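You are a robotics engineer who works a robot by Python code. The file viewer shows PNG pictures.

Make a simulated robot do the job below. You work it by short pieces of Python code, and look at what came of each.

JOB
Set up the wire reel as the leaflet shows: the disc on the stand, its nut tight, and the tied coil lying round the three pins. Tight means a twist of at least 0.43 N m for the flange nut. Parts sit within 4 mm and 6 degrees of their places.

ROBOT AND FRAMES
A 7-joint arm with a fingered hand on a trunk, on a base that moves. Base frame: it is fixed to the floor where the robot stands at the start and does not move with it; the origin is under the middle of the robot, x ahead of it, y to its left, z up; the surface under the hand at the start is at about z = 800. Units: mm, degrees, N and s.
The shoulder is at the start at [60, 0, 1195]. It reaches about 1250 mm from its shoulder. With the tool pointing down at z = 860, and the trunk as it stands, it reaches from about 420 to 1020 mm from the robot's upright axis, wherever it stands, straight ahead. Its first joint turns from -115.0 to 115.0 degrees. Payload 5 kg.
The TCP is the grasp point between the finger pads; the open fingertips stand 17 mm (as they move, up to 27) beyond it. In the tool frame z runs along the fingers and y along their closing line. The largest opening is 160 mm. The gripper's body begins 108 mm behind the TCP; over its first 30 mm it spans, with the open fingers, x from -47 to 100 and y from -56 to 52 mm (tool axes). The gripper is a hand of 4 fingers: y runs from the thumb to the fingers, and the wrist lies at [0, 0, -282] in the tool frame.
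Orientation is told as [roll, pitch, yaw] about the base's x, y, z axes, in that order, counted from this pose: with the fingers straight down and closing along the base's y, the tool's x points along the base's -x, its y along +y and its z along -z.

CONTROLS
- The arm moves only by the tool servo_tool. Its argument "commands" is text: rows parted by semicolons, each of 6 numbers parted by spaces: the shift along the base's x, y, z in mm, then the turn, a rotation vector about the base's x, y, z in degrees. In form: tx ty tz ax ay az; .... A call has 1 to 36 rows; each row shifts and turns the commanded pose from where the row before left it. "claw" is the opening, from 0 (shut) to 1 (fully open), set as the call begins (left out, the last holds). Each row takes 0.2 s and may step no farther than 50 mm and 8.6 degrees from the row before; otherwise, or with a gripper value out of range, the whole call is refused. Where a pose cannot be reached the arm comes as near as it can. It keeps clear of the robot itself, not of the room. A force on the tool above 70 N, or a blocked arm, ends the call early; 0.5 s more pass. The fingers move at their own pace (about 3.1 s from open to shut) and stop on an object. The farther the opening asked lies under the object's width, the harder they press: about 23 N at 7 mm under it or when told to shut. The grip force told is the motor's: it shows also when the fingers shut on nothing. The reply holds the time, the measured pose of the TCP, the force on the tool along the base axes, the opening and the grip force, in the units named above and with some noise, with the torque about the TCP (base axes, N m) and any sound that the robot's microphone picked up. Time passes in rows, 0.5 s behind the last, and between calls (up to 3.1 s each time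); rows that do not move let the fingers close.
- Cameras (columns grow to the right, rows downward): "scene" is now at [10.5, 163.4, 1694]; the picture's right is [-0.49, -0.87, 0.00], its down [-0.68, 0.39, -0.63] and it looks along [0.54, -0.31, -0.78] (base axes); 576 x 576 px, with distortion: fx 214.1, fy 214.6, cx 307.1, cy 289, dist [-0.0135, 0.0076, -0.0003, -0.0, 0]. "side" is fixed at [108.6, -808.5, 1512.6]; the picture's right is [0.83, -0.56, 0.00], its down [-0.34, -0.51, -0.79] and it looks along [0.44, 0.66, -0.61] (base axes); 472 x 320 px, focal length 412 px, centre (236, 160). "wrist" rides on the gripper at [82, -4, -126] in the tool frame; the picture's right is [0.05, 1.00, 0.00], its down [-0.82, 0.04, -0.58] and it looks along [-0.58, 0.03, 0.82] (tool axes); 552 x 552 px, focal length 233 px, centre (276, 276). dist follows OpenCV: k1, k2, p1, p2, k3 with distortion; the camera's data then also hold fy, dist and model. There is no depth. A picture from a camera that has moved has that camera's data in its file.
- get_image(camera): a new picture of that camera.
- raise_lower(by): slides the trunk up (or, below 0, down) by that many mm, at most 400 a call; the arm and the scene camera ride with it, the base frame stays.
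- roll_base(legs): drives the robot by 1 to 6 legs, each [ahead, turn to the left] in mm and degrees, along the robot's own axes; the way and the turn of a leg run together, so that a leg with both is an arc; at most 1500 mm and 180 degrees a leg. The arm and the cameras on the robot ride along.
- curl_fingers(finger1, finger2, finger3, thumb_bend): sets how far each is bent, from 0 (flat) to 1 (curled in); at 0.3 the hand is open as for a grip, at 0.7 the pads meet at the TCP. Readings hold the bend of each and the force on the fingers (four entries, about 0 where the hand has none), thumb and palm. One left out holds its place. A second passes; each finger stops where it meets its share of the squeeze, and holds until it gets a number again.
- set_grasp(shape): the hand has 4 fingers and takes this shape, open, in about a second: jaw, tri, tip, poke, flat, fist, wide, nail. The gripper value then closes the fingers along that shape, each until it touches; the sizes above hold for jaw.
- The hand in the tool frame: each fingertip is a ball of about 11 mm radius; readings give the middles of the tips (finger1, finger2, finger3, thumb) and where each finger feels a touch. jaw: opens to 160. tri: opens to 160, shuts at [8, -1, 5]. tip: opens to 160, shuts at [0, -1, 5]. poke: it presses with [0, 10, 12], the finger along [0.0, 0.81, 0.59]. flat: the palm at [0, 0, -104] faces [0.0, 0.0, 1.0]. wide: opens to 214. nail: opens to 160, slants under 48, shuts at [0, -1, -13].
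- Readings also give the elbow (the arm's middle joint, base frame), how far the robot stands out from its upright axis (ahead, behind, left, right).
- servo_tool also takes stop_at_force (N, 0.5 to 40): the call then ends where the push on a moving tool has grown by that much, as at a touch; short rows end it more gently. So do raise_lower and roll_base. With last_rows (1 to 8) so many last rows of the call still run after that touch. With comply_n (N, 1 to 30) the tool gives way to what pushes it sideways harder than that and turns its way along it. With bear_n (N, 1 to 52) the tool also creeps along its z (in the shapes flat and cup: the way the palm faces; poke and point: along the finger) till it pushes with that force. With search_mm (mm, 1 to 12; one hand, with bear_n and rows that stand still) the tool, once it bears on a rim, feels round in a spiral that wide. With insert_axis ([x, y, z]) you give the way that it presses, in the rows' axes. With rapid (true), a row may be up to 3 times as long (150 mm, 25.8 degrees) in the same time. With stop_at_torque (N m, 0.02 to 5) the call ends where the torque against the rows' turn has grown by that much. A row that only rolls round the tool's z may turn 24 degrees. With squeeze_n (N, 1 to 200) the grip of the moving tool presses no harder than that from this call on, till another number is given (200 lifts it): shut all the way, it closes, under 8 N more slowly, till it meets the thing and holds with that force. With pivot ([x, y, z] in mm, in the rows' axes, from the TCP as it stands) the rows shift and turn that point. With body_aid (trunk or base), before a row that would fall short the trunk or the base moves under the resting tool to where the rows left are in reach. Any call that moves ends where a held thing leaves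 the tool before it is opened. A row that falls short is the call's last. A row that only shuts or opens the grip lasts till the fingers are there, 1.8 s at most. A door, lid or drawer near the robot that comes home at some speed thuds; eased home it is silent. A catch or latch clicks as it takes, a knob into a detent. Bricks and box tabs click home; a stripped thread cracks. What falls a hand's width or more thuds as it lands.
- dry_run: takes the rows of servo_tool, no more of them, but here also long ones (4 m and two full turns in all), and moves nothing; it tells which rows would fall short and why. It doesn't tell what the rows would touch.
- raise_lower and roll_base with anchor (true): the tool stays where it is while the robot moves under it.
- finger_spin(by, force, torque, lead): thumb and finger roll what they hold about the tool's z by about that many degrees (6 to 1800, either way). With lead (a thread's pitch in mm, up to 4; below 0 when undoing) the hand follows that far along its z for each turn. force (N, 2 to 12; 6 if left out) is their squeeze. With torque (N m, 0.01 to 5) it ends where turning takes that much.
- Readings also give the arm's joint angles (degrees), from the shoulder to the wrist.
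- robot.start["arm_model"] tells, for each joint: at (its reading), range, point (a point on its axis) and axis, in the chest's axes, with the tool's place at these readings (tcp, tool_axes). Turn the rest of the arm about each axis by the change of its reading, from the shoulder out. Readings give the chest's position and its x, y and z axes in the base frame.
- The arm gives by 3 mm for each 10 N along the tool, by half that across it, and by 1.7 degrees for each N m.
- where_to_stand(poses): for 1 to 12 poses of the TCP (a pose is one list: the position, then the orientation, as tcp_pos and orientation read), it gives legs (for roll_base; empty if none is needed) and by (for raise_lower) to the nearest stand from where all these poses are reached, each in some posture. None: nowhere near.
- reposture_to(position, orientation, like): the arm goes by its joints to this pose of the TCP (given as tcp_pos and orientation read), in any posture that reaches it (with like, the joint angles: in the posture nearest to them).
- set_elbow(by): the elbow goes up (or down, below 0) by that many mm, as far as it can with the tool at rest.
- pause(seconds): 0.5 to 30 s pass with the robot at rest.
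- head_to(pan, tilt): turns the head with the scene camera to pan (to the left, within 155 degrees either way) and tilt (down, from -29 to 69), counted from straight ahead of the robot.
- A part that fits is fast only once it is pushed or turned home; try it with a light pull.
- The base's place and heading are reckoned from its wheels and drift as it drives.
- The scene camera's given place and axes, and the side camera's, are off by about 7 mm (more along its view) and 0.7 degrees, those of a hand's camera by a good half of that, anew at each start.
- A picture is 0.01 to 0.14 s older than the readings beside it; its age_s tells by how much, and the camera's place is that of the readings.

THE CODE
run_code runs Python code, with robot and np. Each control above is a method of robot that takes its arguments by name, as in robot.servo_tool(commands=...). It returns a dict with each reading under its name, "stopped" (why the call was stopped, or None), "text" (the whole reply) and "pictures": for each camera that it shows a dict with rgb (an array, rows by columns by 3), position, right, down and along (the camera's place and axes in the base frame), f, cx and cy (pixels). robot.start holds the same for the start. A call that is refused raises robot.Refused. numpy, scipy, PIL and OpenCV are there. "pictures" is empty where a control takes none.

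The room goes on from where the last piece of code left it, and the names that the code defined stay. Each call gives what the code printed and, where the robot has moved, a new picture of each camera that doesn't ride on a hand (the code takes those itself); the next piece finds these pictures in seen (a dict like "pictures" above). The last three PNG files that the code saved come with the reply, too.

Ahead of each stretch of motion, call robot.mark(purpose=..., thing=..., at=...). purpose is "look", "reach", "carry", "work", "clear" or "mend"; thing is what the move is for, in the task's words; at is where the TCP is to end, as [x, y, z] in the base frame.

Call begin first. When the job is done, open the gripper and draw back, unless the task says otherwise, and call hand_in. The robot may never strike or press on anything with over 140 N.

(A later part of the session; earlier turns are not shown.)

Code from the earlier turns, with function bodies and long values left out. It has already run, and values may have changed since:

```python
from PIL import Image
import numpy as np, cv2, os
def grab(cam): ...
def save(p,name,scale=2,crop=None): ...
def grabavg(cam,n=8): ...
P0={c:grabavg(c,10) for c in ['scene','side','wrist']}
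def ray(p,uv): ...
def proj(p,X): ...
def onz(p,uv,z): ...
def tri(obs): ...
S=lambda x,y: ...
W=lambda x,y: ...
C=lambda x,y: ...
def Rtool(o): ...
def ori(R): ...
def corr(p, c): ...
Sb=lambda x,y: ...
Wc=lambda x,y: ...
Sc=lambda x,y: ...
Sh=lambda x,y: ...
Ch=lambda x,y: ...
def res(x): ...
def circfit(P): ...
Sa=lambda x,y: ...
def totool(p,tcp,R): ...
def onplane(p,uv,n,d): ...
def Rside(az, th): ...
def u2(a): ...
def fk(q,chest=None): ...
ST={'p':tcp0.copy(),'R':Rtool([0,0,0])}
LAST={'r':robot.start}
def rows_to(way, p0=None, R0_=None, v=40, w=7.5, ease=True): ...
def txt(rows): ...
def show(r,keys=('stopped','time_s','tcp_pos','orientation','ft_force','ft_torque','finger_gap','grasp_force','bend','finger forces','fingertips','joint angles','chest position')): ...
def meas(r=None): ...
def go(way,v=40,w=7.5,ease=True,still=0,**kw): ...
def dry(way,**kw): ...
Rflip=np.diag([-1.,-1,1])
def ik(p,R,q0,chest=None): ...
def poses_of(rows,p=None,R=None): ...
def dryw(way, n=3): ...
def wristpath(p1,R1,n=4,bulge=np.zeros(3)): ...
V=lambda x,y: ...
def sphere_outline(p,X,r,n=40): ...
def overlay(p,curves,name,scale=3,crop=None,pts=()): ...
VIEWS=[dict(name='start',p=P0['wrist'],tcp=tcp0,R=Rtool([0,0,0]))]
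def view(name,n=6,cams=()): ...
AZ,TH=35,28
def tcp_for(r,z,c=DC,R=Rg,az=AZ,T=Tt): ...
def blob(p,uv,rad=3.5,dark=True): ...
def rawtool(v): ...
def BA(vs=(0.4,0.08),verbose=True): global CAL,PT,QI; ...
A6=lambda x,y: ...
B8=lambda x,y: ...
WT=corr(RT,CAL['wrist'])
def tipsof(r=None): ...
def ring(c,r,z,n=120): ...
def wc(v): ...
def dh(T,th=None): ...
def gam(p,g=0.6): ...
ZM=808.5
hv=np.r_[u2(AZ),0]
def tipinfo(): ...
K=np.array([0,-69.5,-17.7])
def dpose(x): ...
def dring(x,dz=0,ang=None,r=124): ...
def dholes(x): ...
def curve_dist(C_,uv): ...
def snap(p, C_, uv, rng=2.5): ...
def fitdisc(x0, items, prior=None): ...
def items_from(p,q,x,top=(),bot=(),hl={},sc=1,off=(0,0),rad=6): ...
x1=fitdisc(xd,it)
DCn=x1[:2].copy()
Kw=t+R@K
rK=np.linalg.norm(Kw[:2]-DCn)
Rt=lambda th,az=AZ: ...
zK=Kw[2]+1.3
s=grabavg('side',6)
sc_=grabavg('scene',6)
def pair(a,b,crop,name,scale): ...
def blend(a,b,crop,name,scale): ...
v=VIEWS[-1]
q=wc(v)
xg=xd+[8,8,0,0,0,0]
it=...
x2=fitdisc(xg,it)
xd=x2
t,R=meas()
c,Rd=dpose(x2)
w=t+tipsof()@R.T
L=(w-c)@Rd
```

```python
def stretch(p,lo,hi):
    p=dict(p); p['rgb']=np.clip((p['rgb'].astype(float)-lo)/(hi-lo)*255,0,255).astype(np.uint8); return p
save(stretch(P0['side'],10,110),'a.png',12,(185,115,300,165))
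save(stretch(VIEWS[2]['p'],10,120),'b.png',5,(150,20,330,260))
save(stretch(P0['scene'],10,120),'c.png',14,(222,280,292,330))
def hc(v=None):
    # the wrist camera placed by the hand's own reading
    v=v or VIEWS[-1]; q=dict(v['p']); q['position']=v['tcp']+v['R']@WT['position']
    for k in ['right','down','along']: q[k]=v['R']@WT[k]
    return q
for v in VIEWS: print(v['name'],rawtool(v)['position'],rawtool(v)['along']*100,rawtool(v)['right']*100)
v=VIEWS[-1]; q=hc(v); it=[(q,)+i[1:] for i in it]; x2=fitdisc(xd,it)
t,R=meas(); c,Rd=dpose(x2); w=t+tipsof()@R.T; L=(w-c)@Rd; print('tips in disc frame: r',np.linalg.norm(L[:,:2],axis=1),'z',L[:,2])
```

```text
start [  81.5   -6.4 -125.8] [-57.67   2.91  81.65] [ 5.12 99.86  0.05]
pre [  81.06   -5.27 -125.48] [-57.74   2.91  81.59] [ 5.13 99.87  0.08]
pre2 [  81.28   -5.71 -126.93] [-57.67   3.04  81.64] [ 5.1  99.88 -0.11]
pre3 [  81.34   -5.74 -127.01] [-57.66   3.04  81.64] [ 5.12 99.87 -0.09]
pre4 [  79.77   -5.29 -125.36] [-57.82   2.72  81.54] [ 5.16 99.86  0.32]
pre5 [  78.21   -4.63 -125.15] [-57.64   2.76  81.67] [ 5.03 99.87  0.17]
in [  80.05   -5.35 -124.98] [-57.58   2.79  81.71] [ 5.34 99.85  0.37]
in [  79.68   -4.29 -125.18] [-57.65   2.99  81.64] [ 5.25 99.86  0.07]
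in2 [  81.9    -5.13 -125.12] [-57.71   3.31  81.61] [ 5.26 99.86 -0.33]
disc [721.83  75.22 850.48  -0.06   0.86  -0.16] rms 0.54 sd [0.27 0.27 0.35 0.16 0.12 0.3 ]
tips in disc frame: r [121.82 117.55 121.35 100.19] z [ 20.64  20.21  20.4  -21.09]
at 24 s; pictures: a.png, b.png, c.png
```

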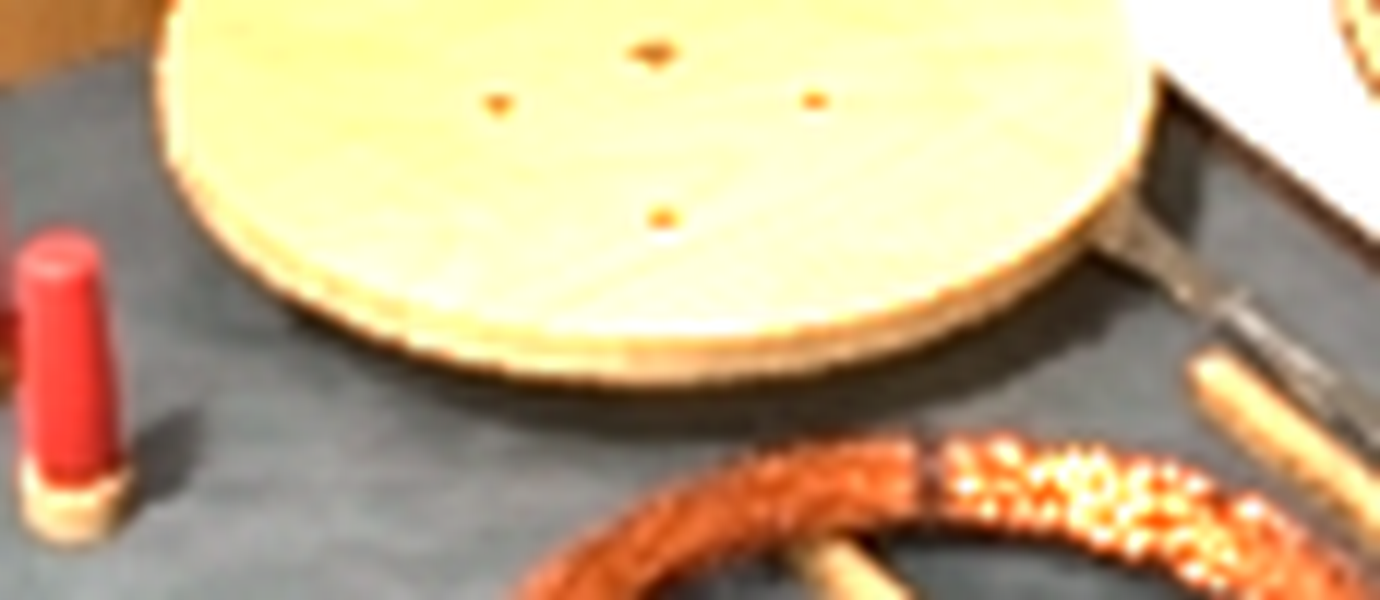

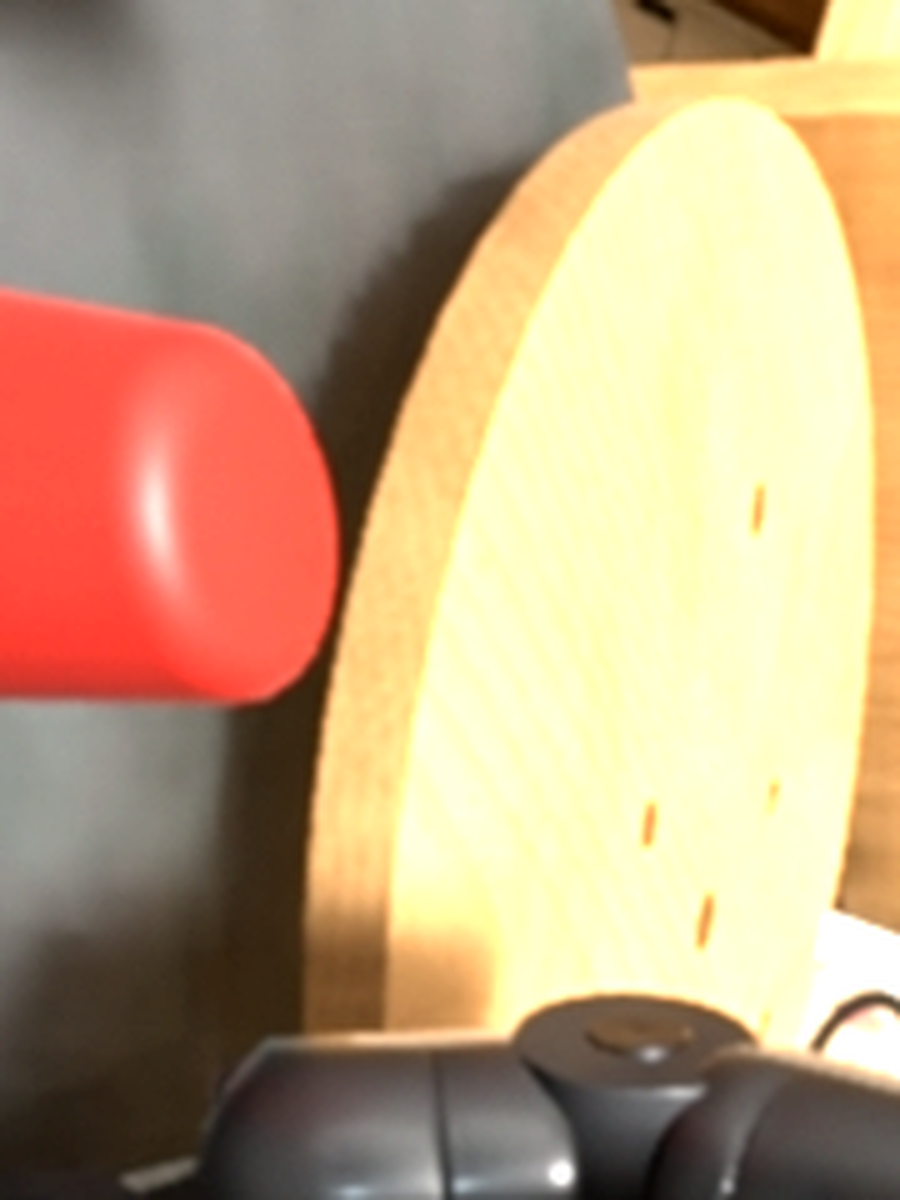

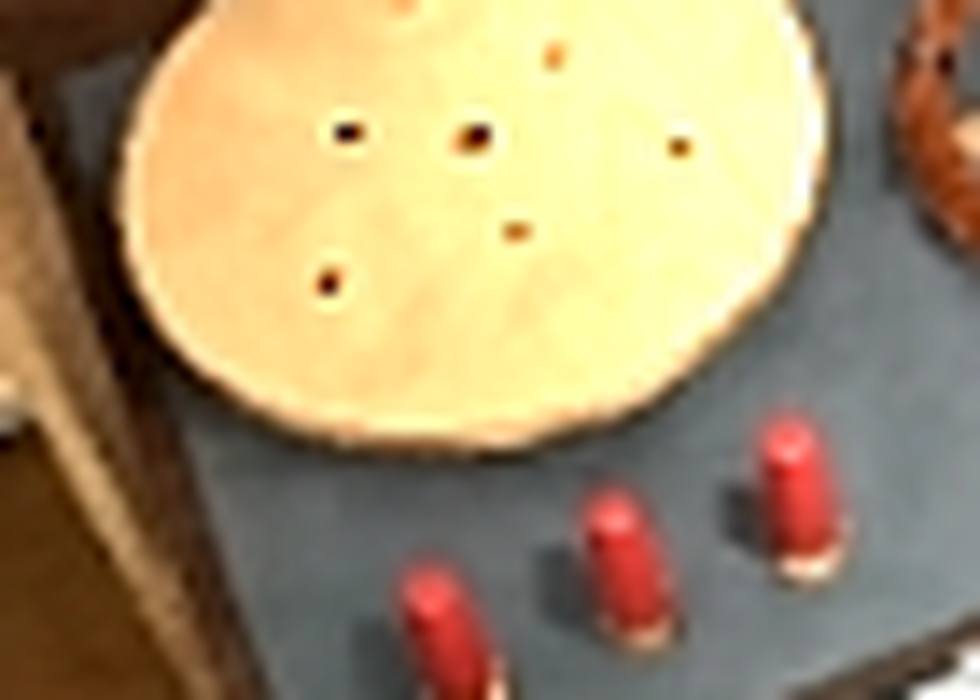

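```python
p,R=ST['p'].copy(),ST['R']; K=np.array([0,-69.5,-18.5]); Kw=p+R@K
R2=Rt(28); go([(Kw+hv*10.5+[0,0,1.0]-R2@K,R2)],v=2.5,w=1,stop_at_force=4)
v=view('in3'); q=hc(v)
overlay(gam(v['p']),[sphere_outline(WT,t,r_) for t,r_ in zip(tipsof(),[11,11,11,13])]+[proj(q,dring(x2)),proj(q,dring(x2,-12))],'a.png',3.6,(0,0,420,400),pts=[proj(q,h) for h in dholes(x2).values()])
blend(s,grabavg('side',4),(180,70,430,300),'b.png',4)
```

```text
stopped: stopped in row 3: the force on the tool changed by as much as was asked; the commanded pose now lies on the row's line, as far along as the tool got | time_s: 25.0 | tcp_pos: [659.4, 33.4, 874.5] | orientation: [59.3, -0.1, -55.0] | ft_force: [0.2, 0.5, -1.1] | ft_torque: [0.02, -0.01, 0.0] | finger_gap: 36.6 | grasp_force: 0.8 | bend: [0.93, 0.93, 0.93, 0.43] | finger forces: [0.1, 0.0, 0.0, 0.1, 1.5, 0.0] | fingertips: [[30.0, -23.2, -37.2], [0.1, -23.8, -36.8], [-29.5, -24.2, -37.3], [0.2, -43.2, -1.0]] | joint angles: [71.7, 83.7, 60.0, 134.7, 0.5, -27.3, -93.6] | chest position: [1.1, 0.9, 1195.5]
  extra {'touch': [None, None, None, [-1.3, -34.2, -6.8]], "joints allow a turn about the tool's z of": [90.0, -240.0], 'stopped in row 3': "the force on the tool changed by as much as was asked; the commanded pose now lies on the row's line, as far along as the tool got"}
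at 25 s; pictures: scene, side, a.png, b.png
```

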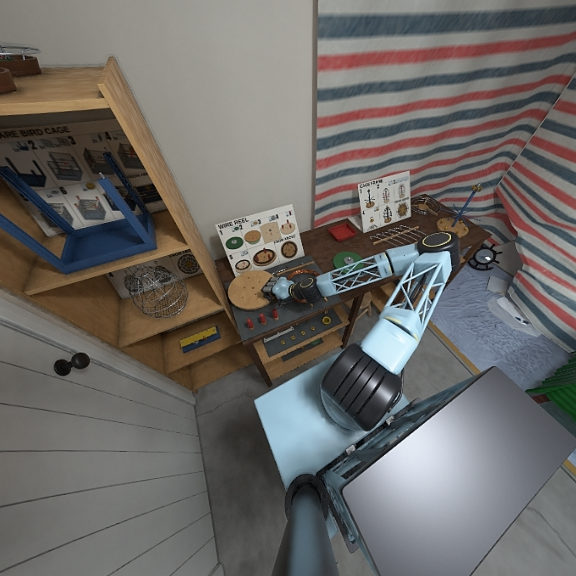

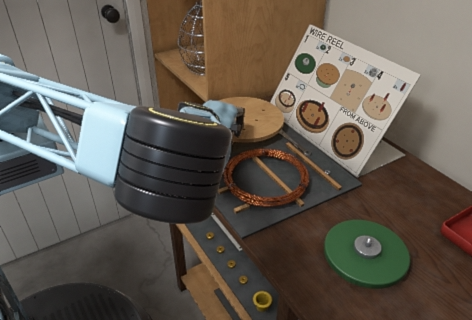

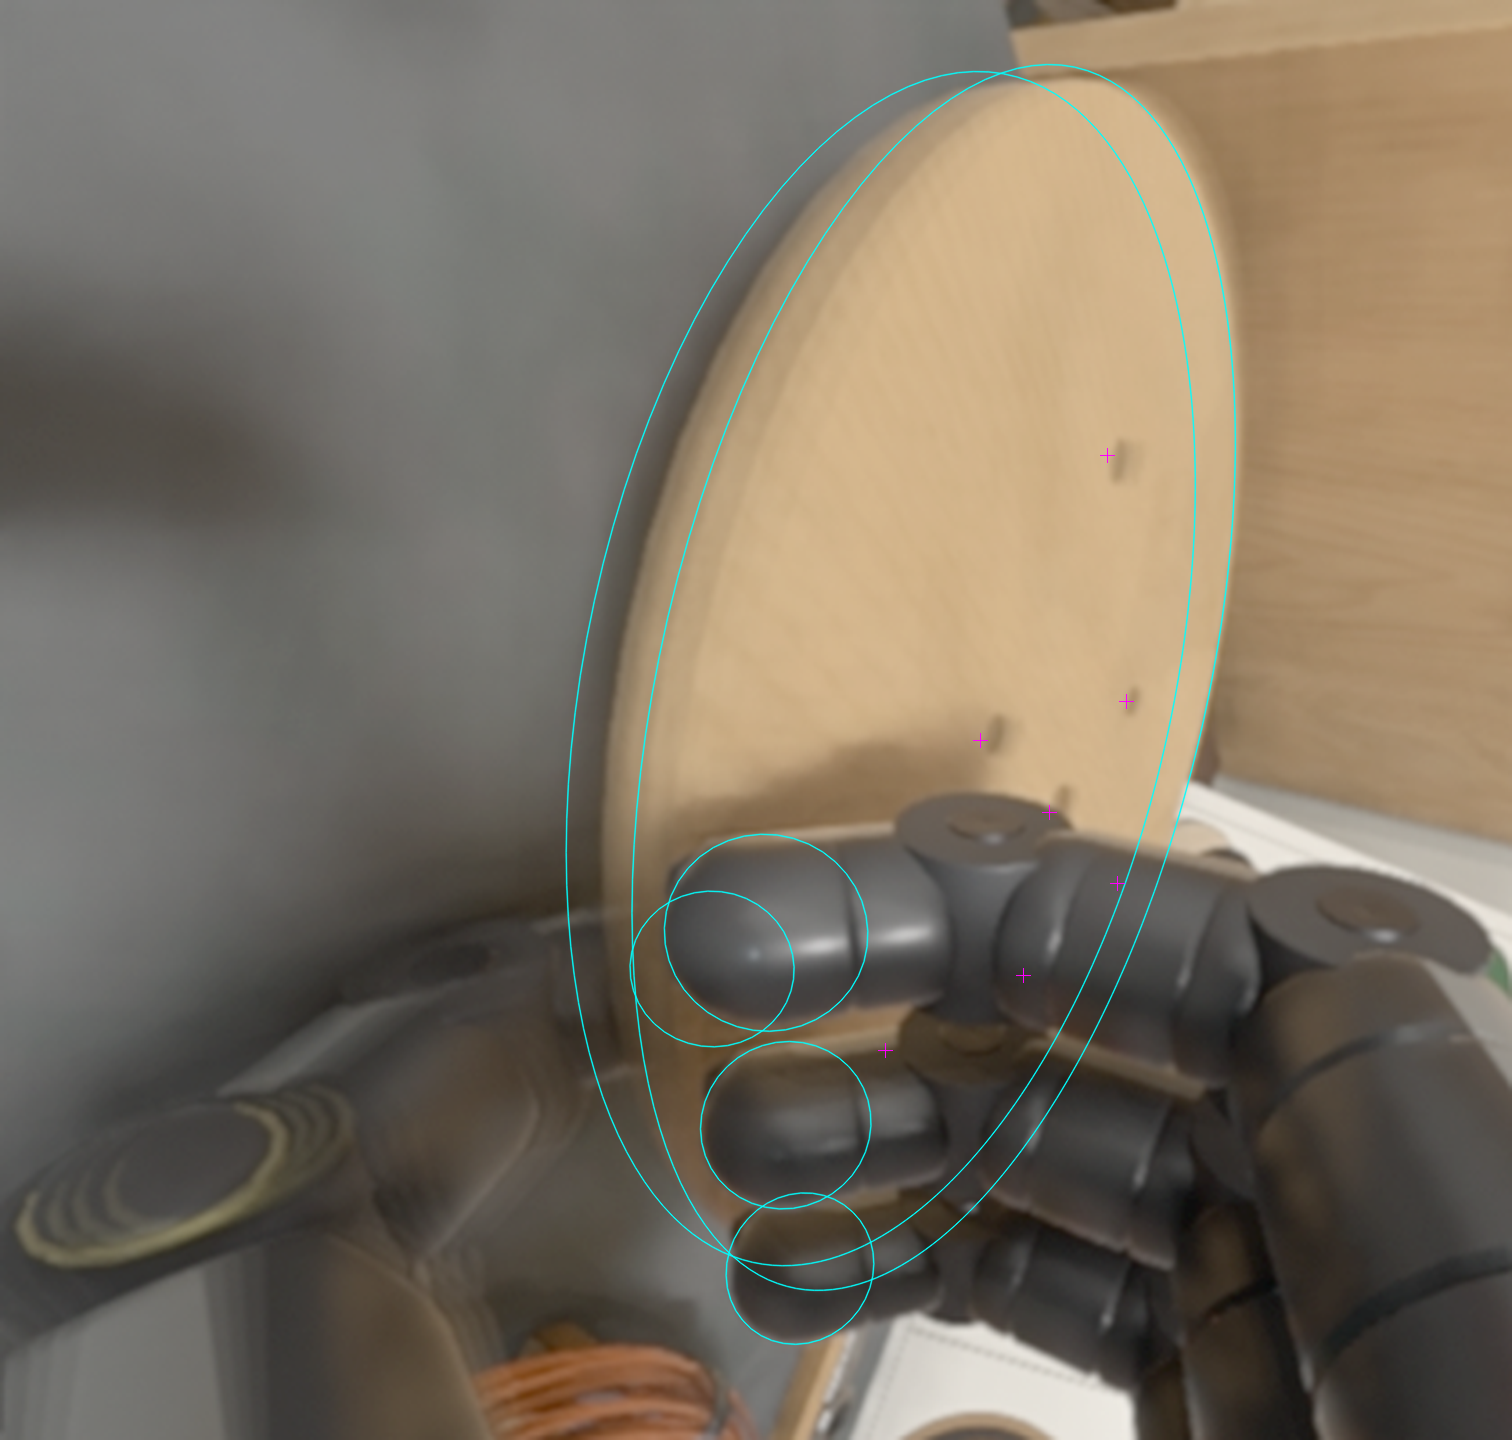

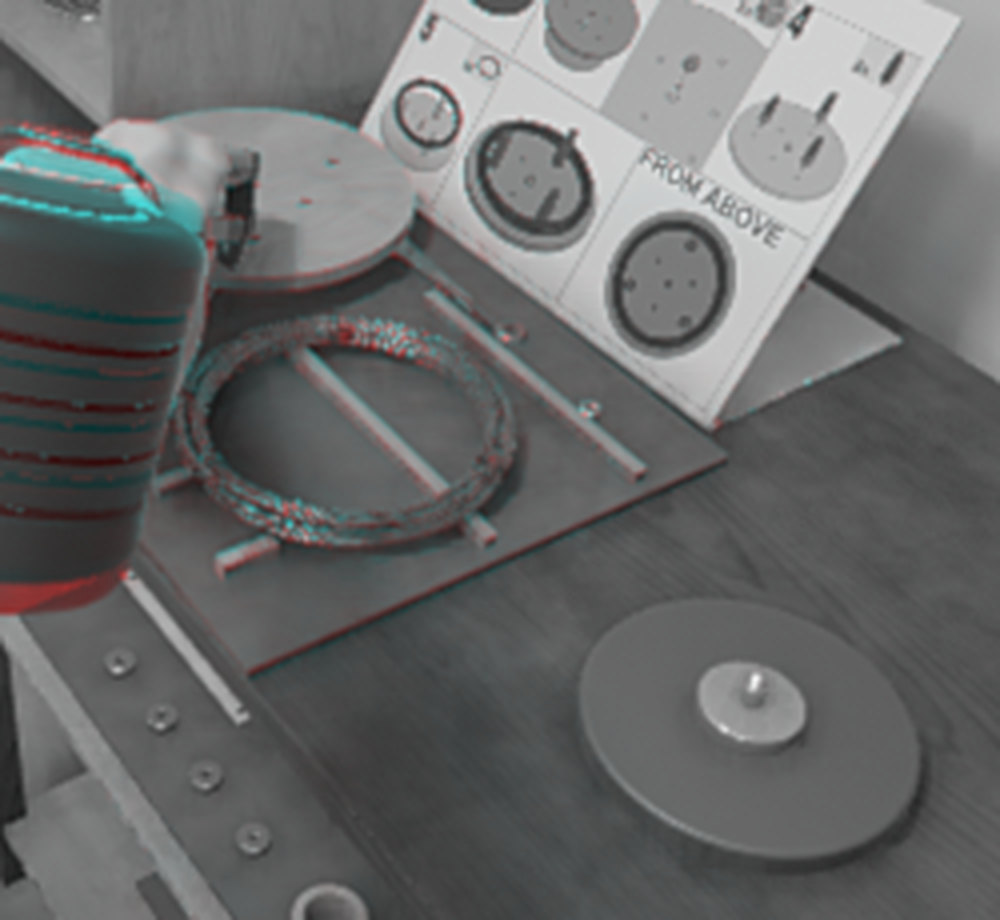

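```python
r=robot.pause(seconds=0.5); show(r); LAST['r']=r
v=view('in4'); q=hc(v)
overlay(gam(v['p']),[sphere_outline(WT,t,r_) for t,r_ in zip(tipsof(),[11,11,11,13])],'a.png',3.6,(0,0,420,400))
```

```text
stopped: None | time_s: 25.9 | tcp_pos: [660.5, 33.6, 874.8] | orientation: [60.1, 0.2, -54.9] | ft_force: [-4.3, -4.0, -2.1] | ft_torque: [-0.13, 0.14, -0.03] | finger_gap: 35.0 | grasp_force: 4.0 | bend: [0.93, 0.93, 0.93, 0.46] | finger forces: [0.0, 0.0, 0.0, 0.0, 7.7, 0.0] | fingertips: [[30.0, -23.2, -37.2], [0.1, -23.8, -36.8], [-29.5, -24.2, -37.3], [0.2, -42.8, -2.9]] | joint angles: [72.2, 84.7, 60.2, 134.6, -0.3, -27.0, -93.6] | chest position: [1.0, 0.5, 1195.4]
  extra {'mean force': [-0.31, -0.32, -1.32], 'touch': [None, None, None, [-1.8, -39.4, 6.8]]}
at 26 s; pictures: scene, side, a.png
```

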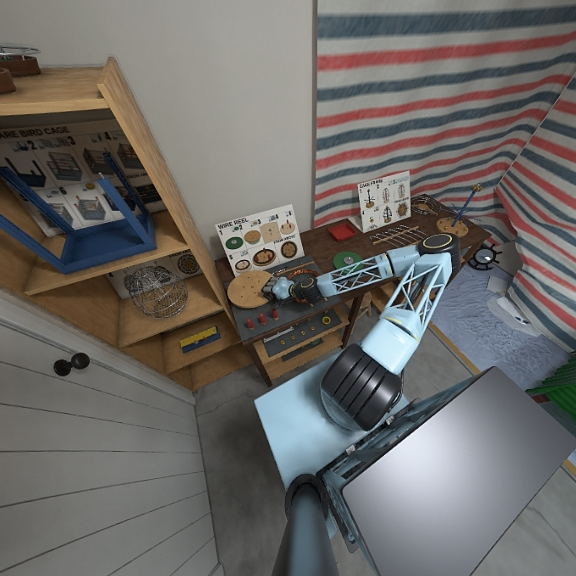

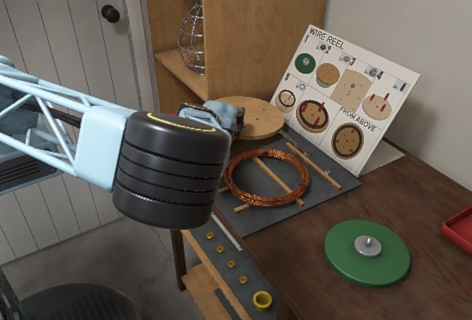

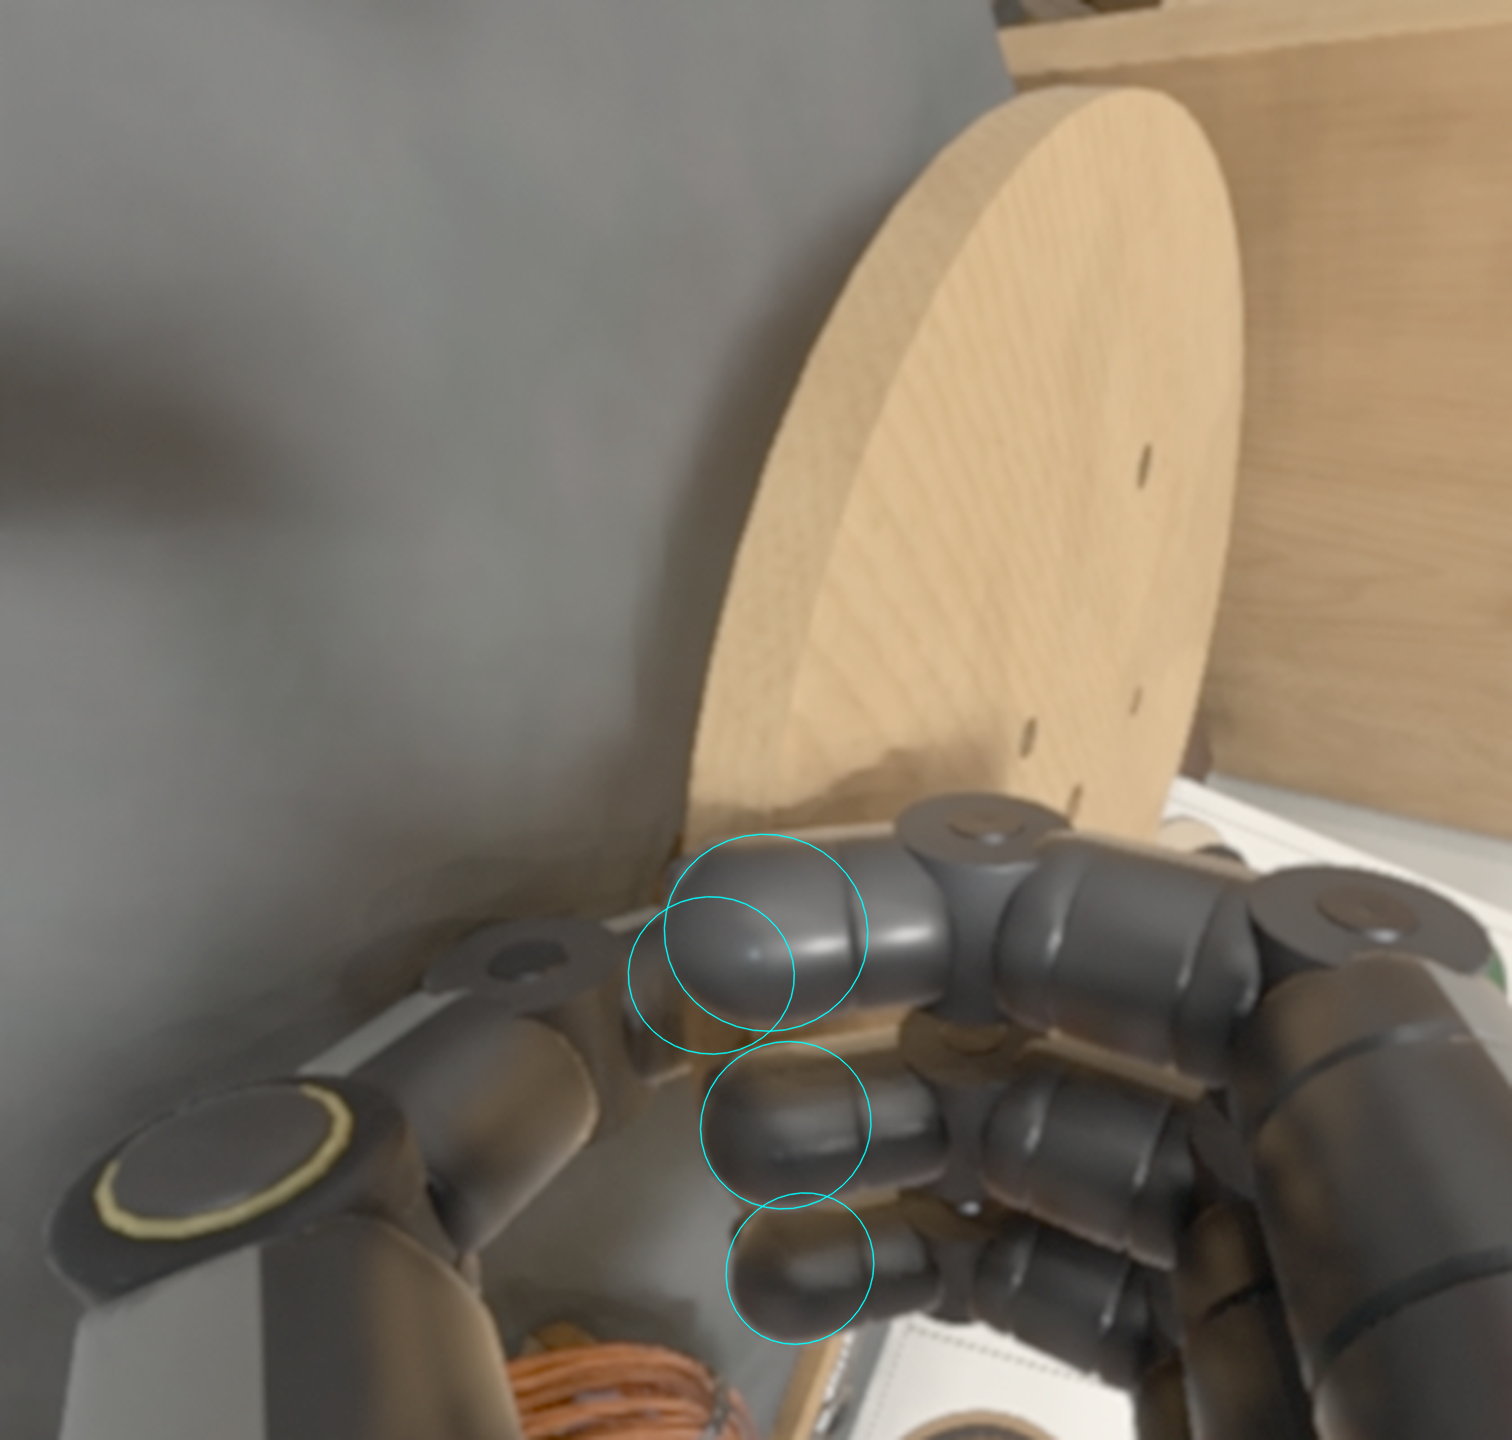

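```python
v=VIEWS[-1]; q=hc(v)
xg=x2+[3,2,3,-1,2,0]
it=items_from(v['p'],q,xg,top=[(1125,88),(1200,140),(1238,260),(1242,400),(1222,600),(1190,740),(940,280),(860,460),(810,630),(790,760)],bot=[(900,200),(800,385),(730,580),(695,750)],hl=dict(o2=(1145,466),i1=(1028,737),i3=(1135,701)),sc=3.6,rad=7)
x3=fitdisc(xg,it)
def inhand(x):
    t,R=meas(); c,Rd=dpose(x); w=t+tipsof()@R.T; L=(w-c)@Rd; print('tips in disc frame: r',np.linalg.norm(L[:,:2],axis=1),'z',L[:,2])
    n=Rd[:,2]; hz=R[:,2]*[1,1,0]; hz/=np.linalg.norm(hz); print('droop',np.degrees(np.arcsin(n@hz)).round(2),'roll',np.degrees(np.arcsin(n@np.cross([0,0,1],hz))).round(2),'centre in tool',R.T@(c-t))
inhand(x3)
overlay(gam(v['p']),[sphere_outline(WT,t,11) for t in tipsof()]+[proj(q,dring(x3)),proj(q,dring(x3,-12))],'a.png',7,(110,170,310,380))
```

```text
disc [729.69  79.16 854.83   0.16   5.13  -1.19] rms 2.62 sd [0.34 0.32 0.36 0.15 0.14 0.35]
tips in disc frame: r [131.81 127.55 130.84 105.27] z [  7.61   8.4    9.75 -23.42]
droop 4.1 roll -3.09 centre in tool [-2.58 23.97 81.73]
at 26 s; pictures: a.png
```

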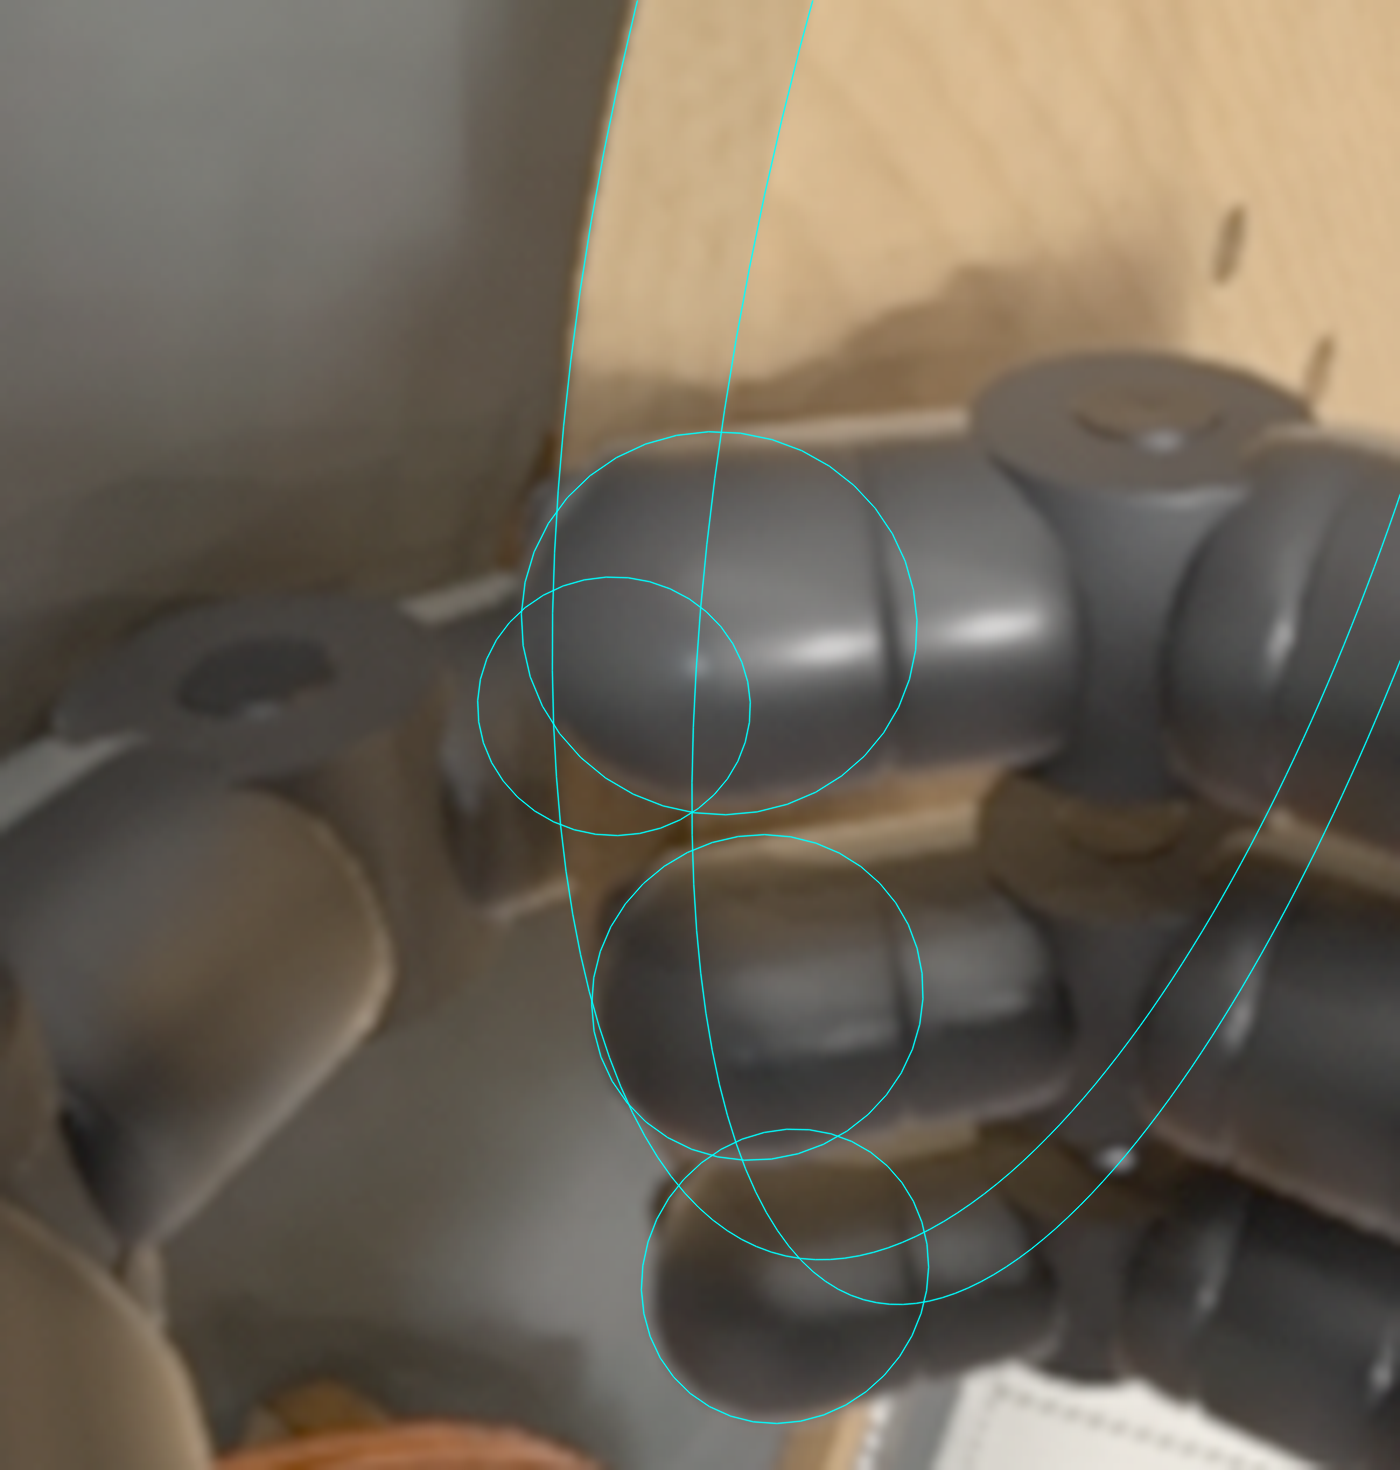

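```python
def resid(x,items):
    H=dholes(x)
    return [ (k,np.round(curve_dist(proj(q,dring(x,0 if k=='top' else -12)),uv) if k in('top','bot') else proj(q,H[k])-uv,1).tolist()) for q,k,uv,s in items]
print(resid(x3,it))
it=items_from(v['p'],q,x3,top=[(1125,88),(1200,140),(1238,260),(1242,400),(1222,600),(1190,740),(940,280),(860,460),(810,630)],bot=[(900,200),(800,385),(730,580),(695,750)],hl=dict(o2=(1145,466),i1=(1028,737)),sc=3.6,rad=7)+[(q,'i3',np.array([1135,701])/3.6,0.6)]
x3=fitdisc(x3,it); print(resid(x3,it)); inhand(x3)
save(stretch(v['p'],0,90),'a.png',11,(140,190,250,330))
print(onz(q,np.array([510/7+110,560/7+170]),ZM+0.7),onz(q,np.array([548/7+110,440/7+170]),ZM+0.7))
t,R=meas(); print('touch world',t+R@np.array([-1.8,-39.4,6.8]))
sc2=grabavg('scene',6); s2=grabavg('side',6); blend(P0['side'],s2,(180,70,430,300),'b.png',5); blend(P0['scene'],sc2,(210,225,380,375),'c.png',7)
```

```text
[('top', 0.1), ('top', -0.0), ('top', 0.1), ('top', 0.2), ('top', 0.2), ('top', 0.3), ('top', 0.1), ('top', 0.2), ('top', -0.2), ('top', -5.2), ('bot', 0.0), ('bot', 0.0), ('bot', 0.0), ('bot', 0.2), ('o2', [0.3, -0.4]), ('i1', [0.5, 0.2]), ('i3', [0.5, 0.0])]
disc [729.85  79.29 854.68   0.23   5.11  -1.07] rms 0.52 sd [0.39 0.38 0.39 0.16 0.13 0.41]
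[('top', 0.2), ('top', -0.0), ('top', 0.1), ('top', 0.1), ('top', 0.1), ('top', 0.3), ('top', 0.1), ('top', 0.0), ('top', -0.4), ('bot', 0.0), ('bot', -0.0), ('bot', -0.1), ('bot', 0.0), ('o2', [0.2, -0.5]), ('i1', [0.4, 0.1]), ('i3', [0.7, 0.1])]
tips in disc frame: r [132.01 127.76 131.04 105.51] z [  7.87   8.68  10.04 -23.17]
droop 4.04 roll -3.13 centre in tool [-2.56 23.94 81.99]
[654.3   27.07 809.2 ] [654.19  39.61 809.2 ]
touch world [650.21  24.33 837.25]
at 26 s; pictures: a.png, b.png, c.png
```

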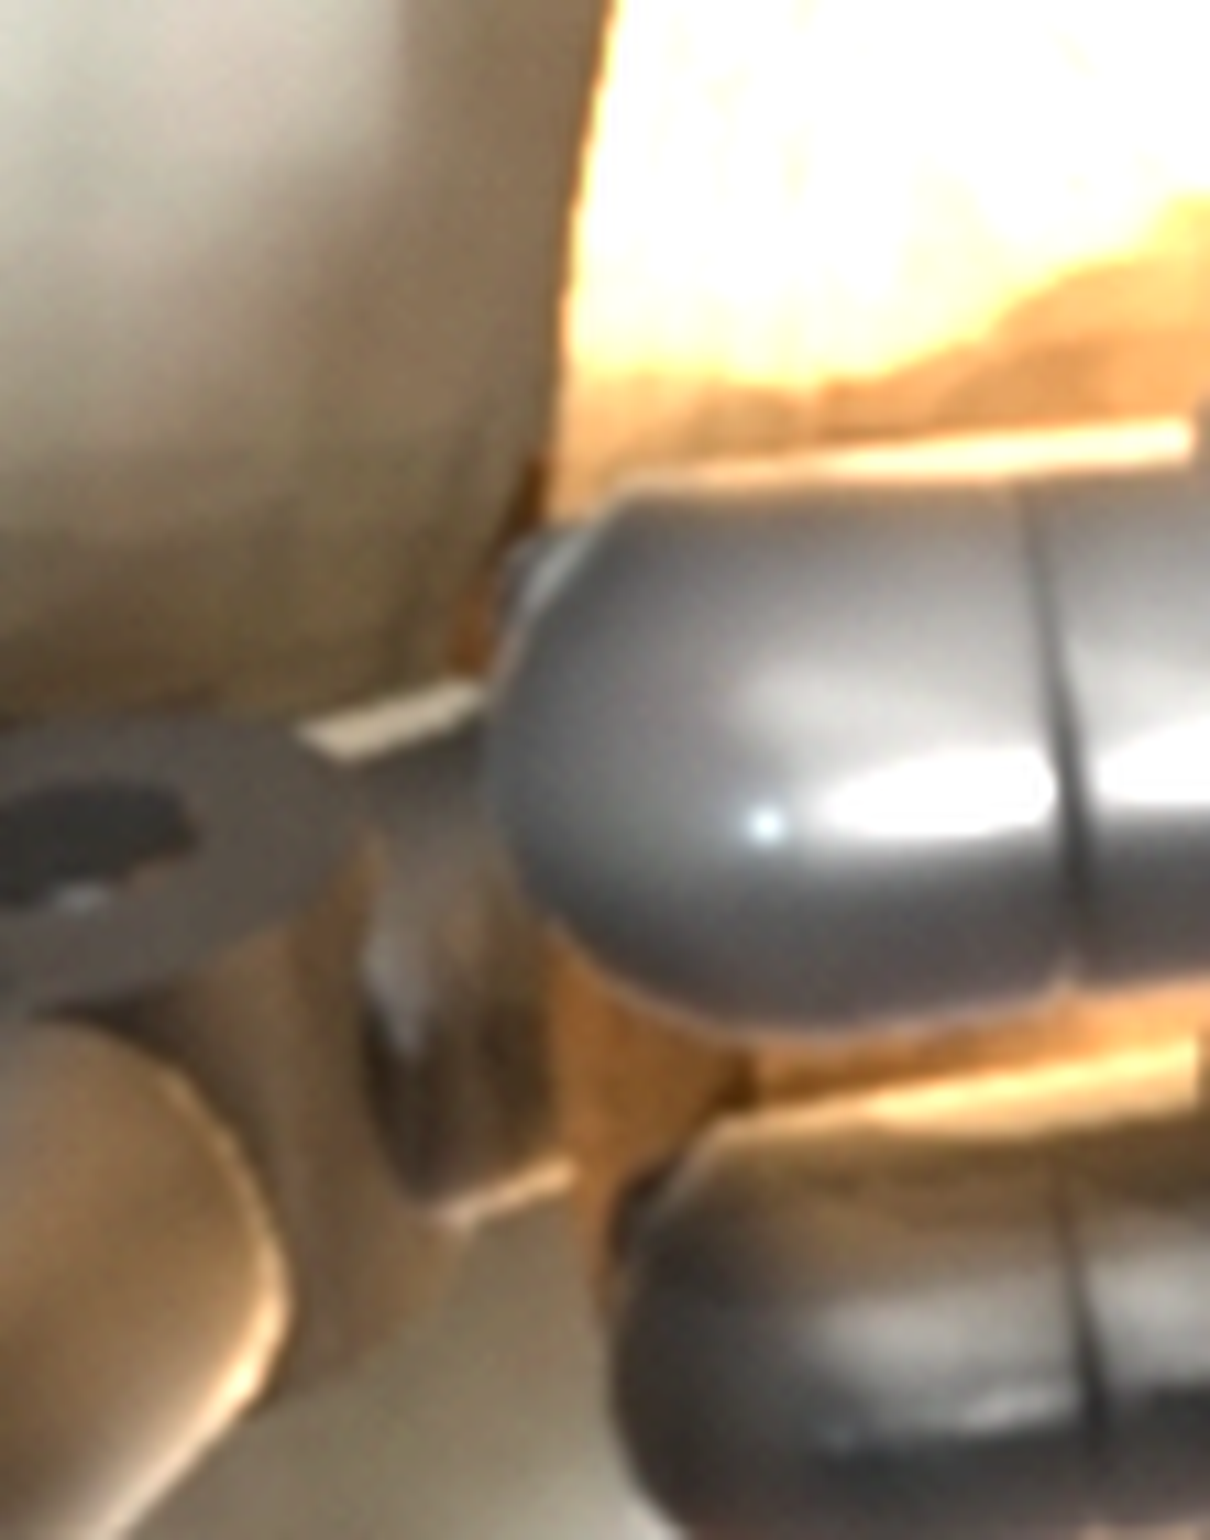

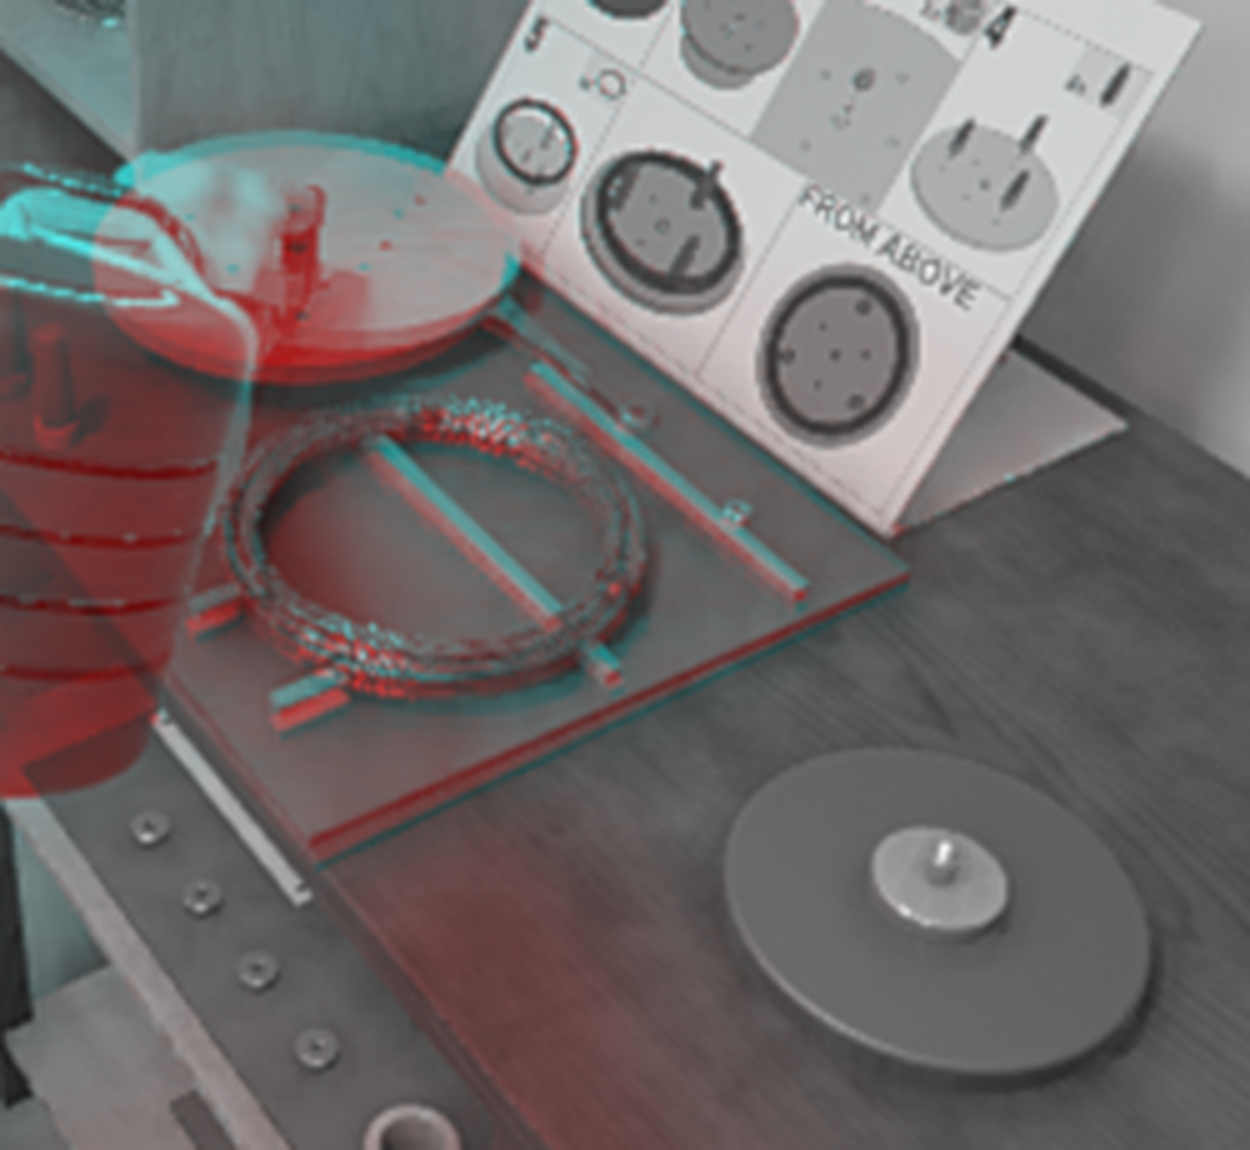

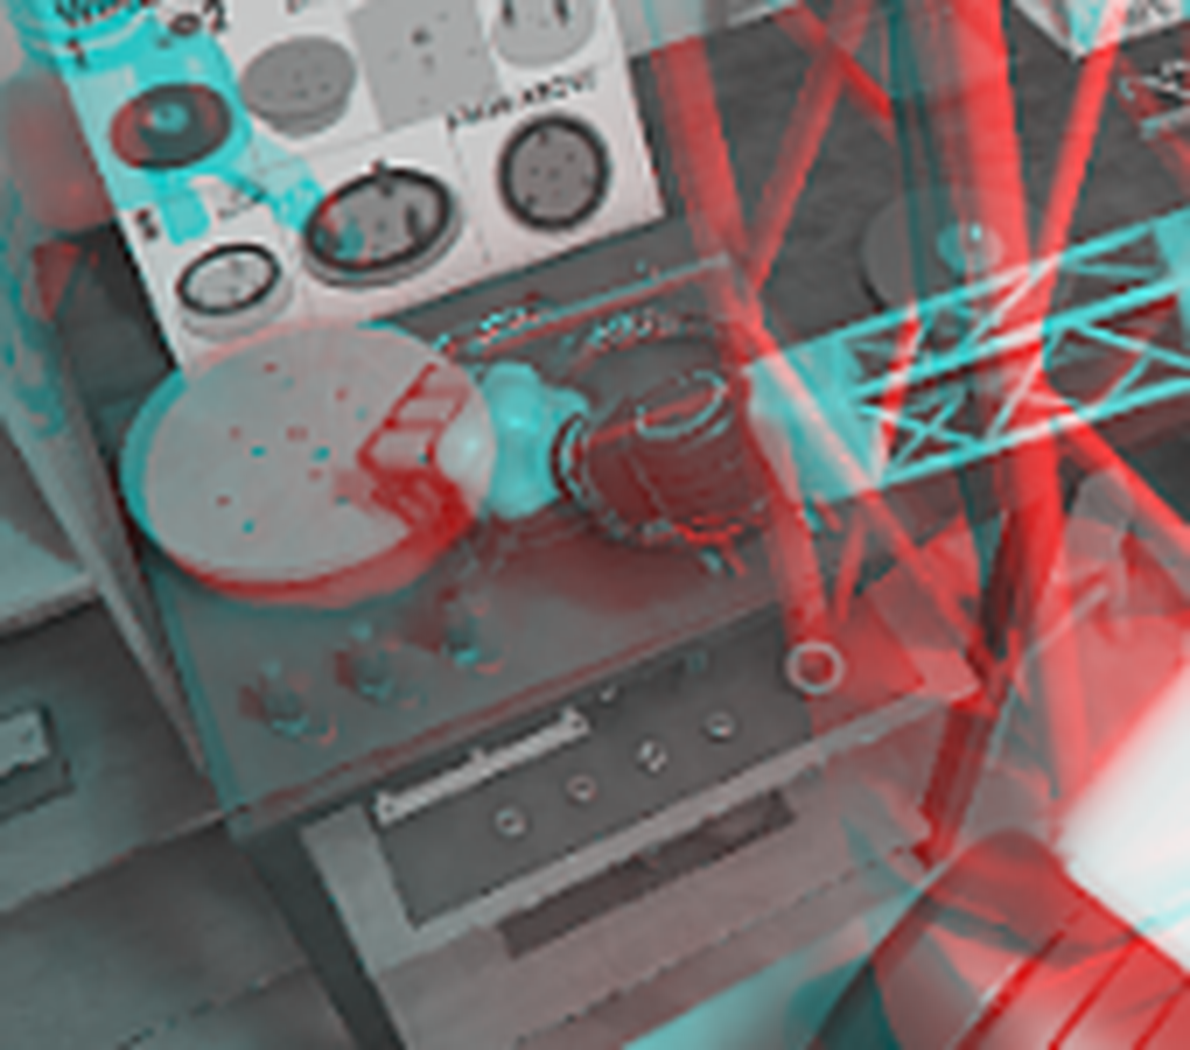

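```python
robot.mark(purpose='mend',thing='disc: thumb off the corner of its rest',at=[660,30,858])
r=robot.curl_fingers(finger1=0.955,finger2=0.955,finger3=0.955); show(r); LAST['r']=r
t,R=meas(); ST['p'],ST['R']=t,R; Tt=tipsof()[3]*[0,1,1]; Tw=t+R@Tt; print(Tw)
Ra,Rb=Rt(33),Rt(42)
go([(Tw-hv*5+[0,0,-2]-Ra@Tt,Ra),(np.r_[(Tw-hv*7)[:2],826.5]-Rb@Tt,Rb)],v=3,w=2.2)
tipinfo(); print(dh(tipsof(),42))
v=view('flat'); q=hc(v)
overlay(gam(v['p']),[sphere_outline(WT,t,11) for t in tipsof()]+[proj(q,dring(np.r_[724,76,850,0,0,0]))],'a.png',3.6,(0,0,420,400))
```

```text
stopped: None | time_s: 27.2 | tcp_pos: [659.7, 33.3, 874.4] | orientation: [60.2, 0.1, -54.9] | ft_force: [0.0, -0.7, -2.0] | ft_torque: [0.01, -0.01, 0.03] | finger_gap: 37.0 | grasp_force: 0.7 | bend: [0.95, 0.95, 0.95, 0.46] | finger forces: [0.0, 0.0, 0.0, 0.1, 1.5, 0.1] | fingertips: [[30.7, -23.5, -42.2], [0.0, -23.3, -42.0], [-30.4, -23.7, -41.6], [0.0, -44.3, -4.8]] | joint angles: [72.2, 84.8, 60.1, 134.6, -0.4, -27.1, -93.6] | chest position: [1.1, 0.6, 1195.4]
  extra {'mean force': [-0.85, -0.77, -0.98], 'touch': [None, None, None, [-0.7, -34.1, -10.4]]}
[638.24  18.3  838.34]
stopped: None | time_s: 29.5 | tcp_pos: [660.9, 35.6, 859.5] | orientation: [47.1, -0.4, -54.9] | ft_force: [3.0, 0.8, 12.6] | ft_torque: [-0.32, 0.49, 0.02] | finger_gap: 42.2 | grasp_force: 6.6 | bend: [0.95, 0.95, 0.95, 0.43] | finger forces: [0.1, 0.1, 0.0, 0.1, 12.8, 0.0] | fingertips: [[30.7, -23.5, -42.2], [0.0, -23.3, -42.0], [-30.4, -23.7, -41.6], [0.2, -51.1, -2.7]] | joint angles: [61.5, 70.8, 56.2, 133.1, 14.0, -26.4, -90.7] | chest position: [0.6, 0.5, 1195.5]
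  extra {'touch': [None, None, None, [0.0, -78.4, -9.8]], "joints allow a turn about the tool's z of": [120.0, -240.0]}
tips world [[604.8, 33.8, 870.8], [622.7, 8.9, 871.0], [640.2, -16.0, 870.7], [630.9, 14.4, 823.9]] r [125.55 120.86 124.02 110.99]
[[-10.77 -47.09]
 [-10.79 -46.8 ]
 [-10.22 -46.77]
 [ 36.17 -36.2 ]]
at 30 s; pictures: scene, side, a.png
```

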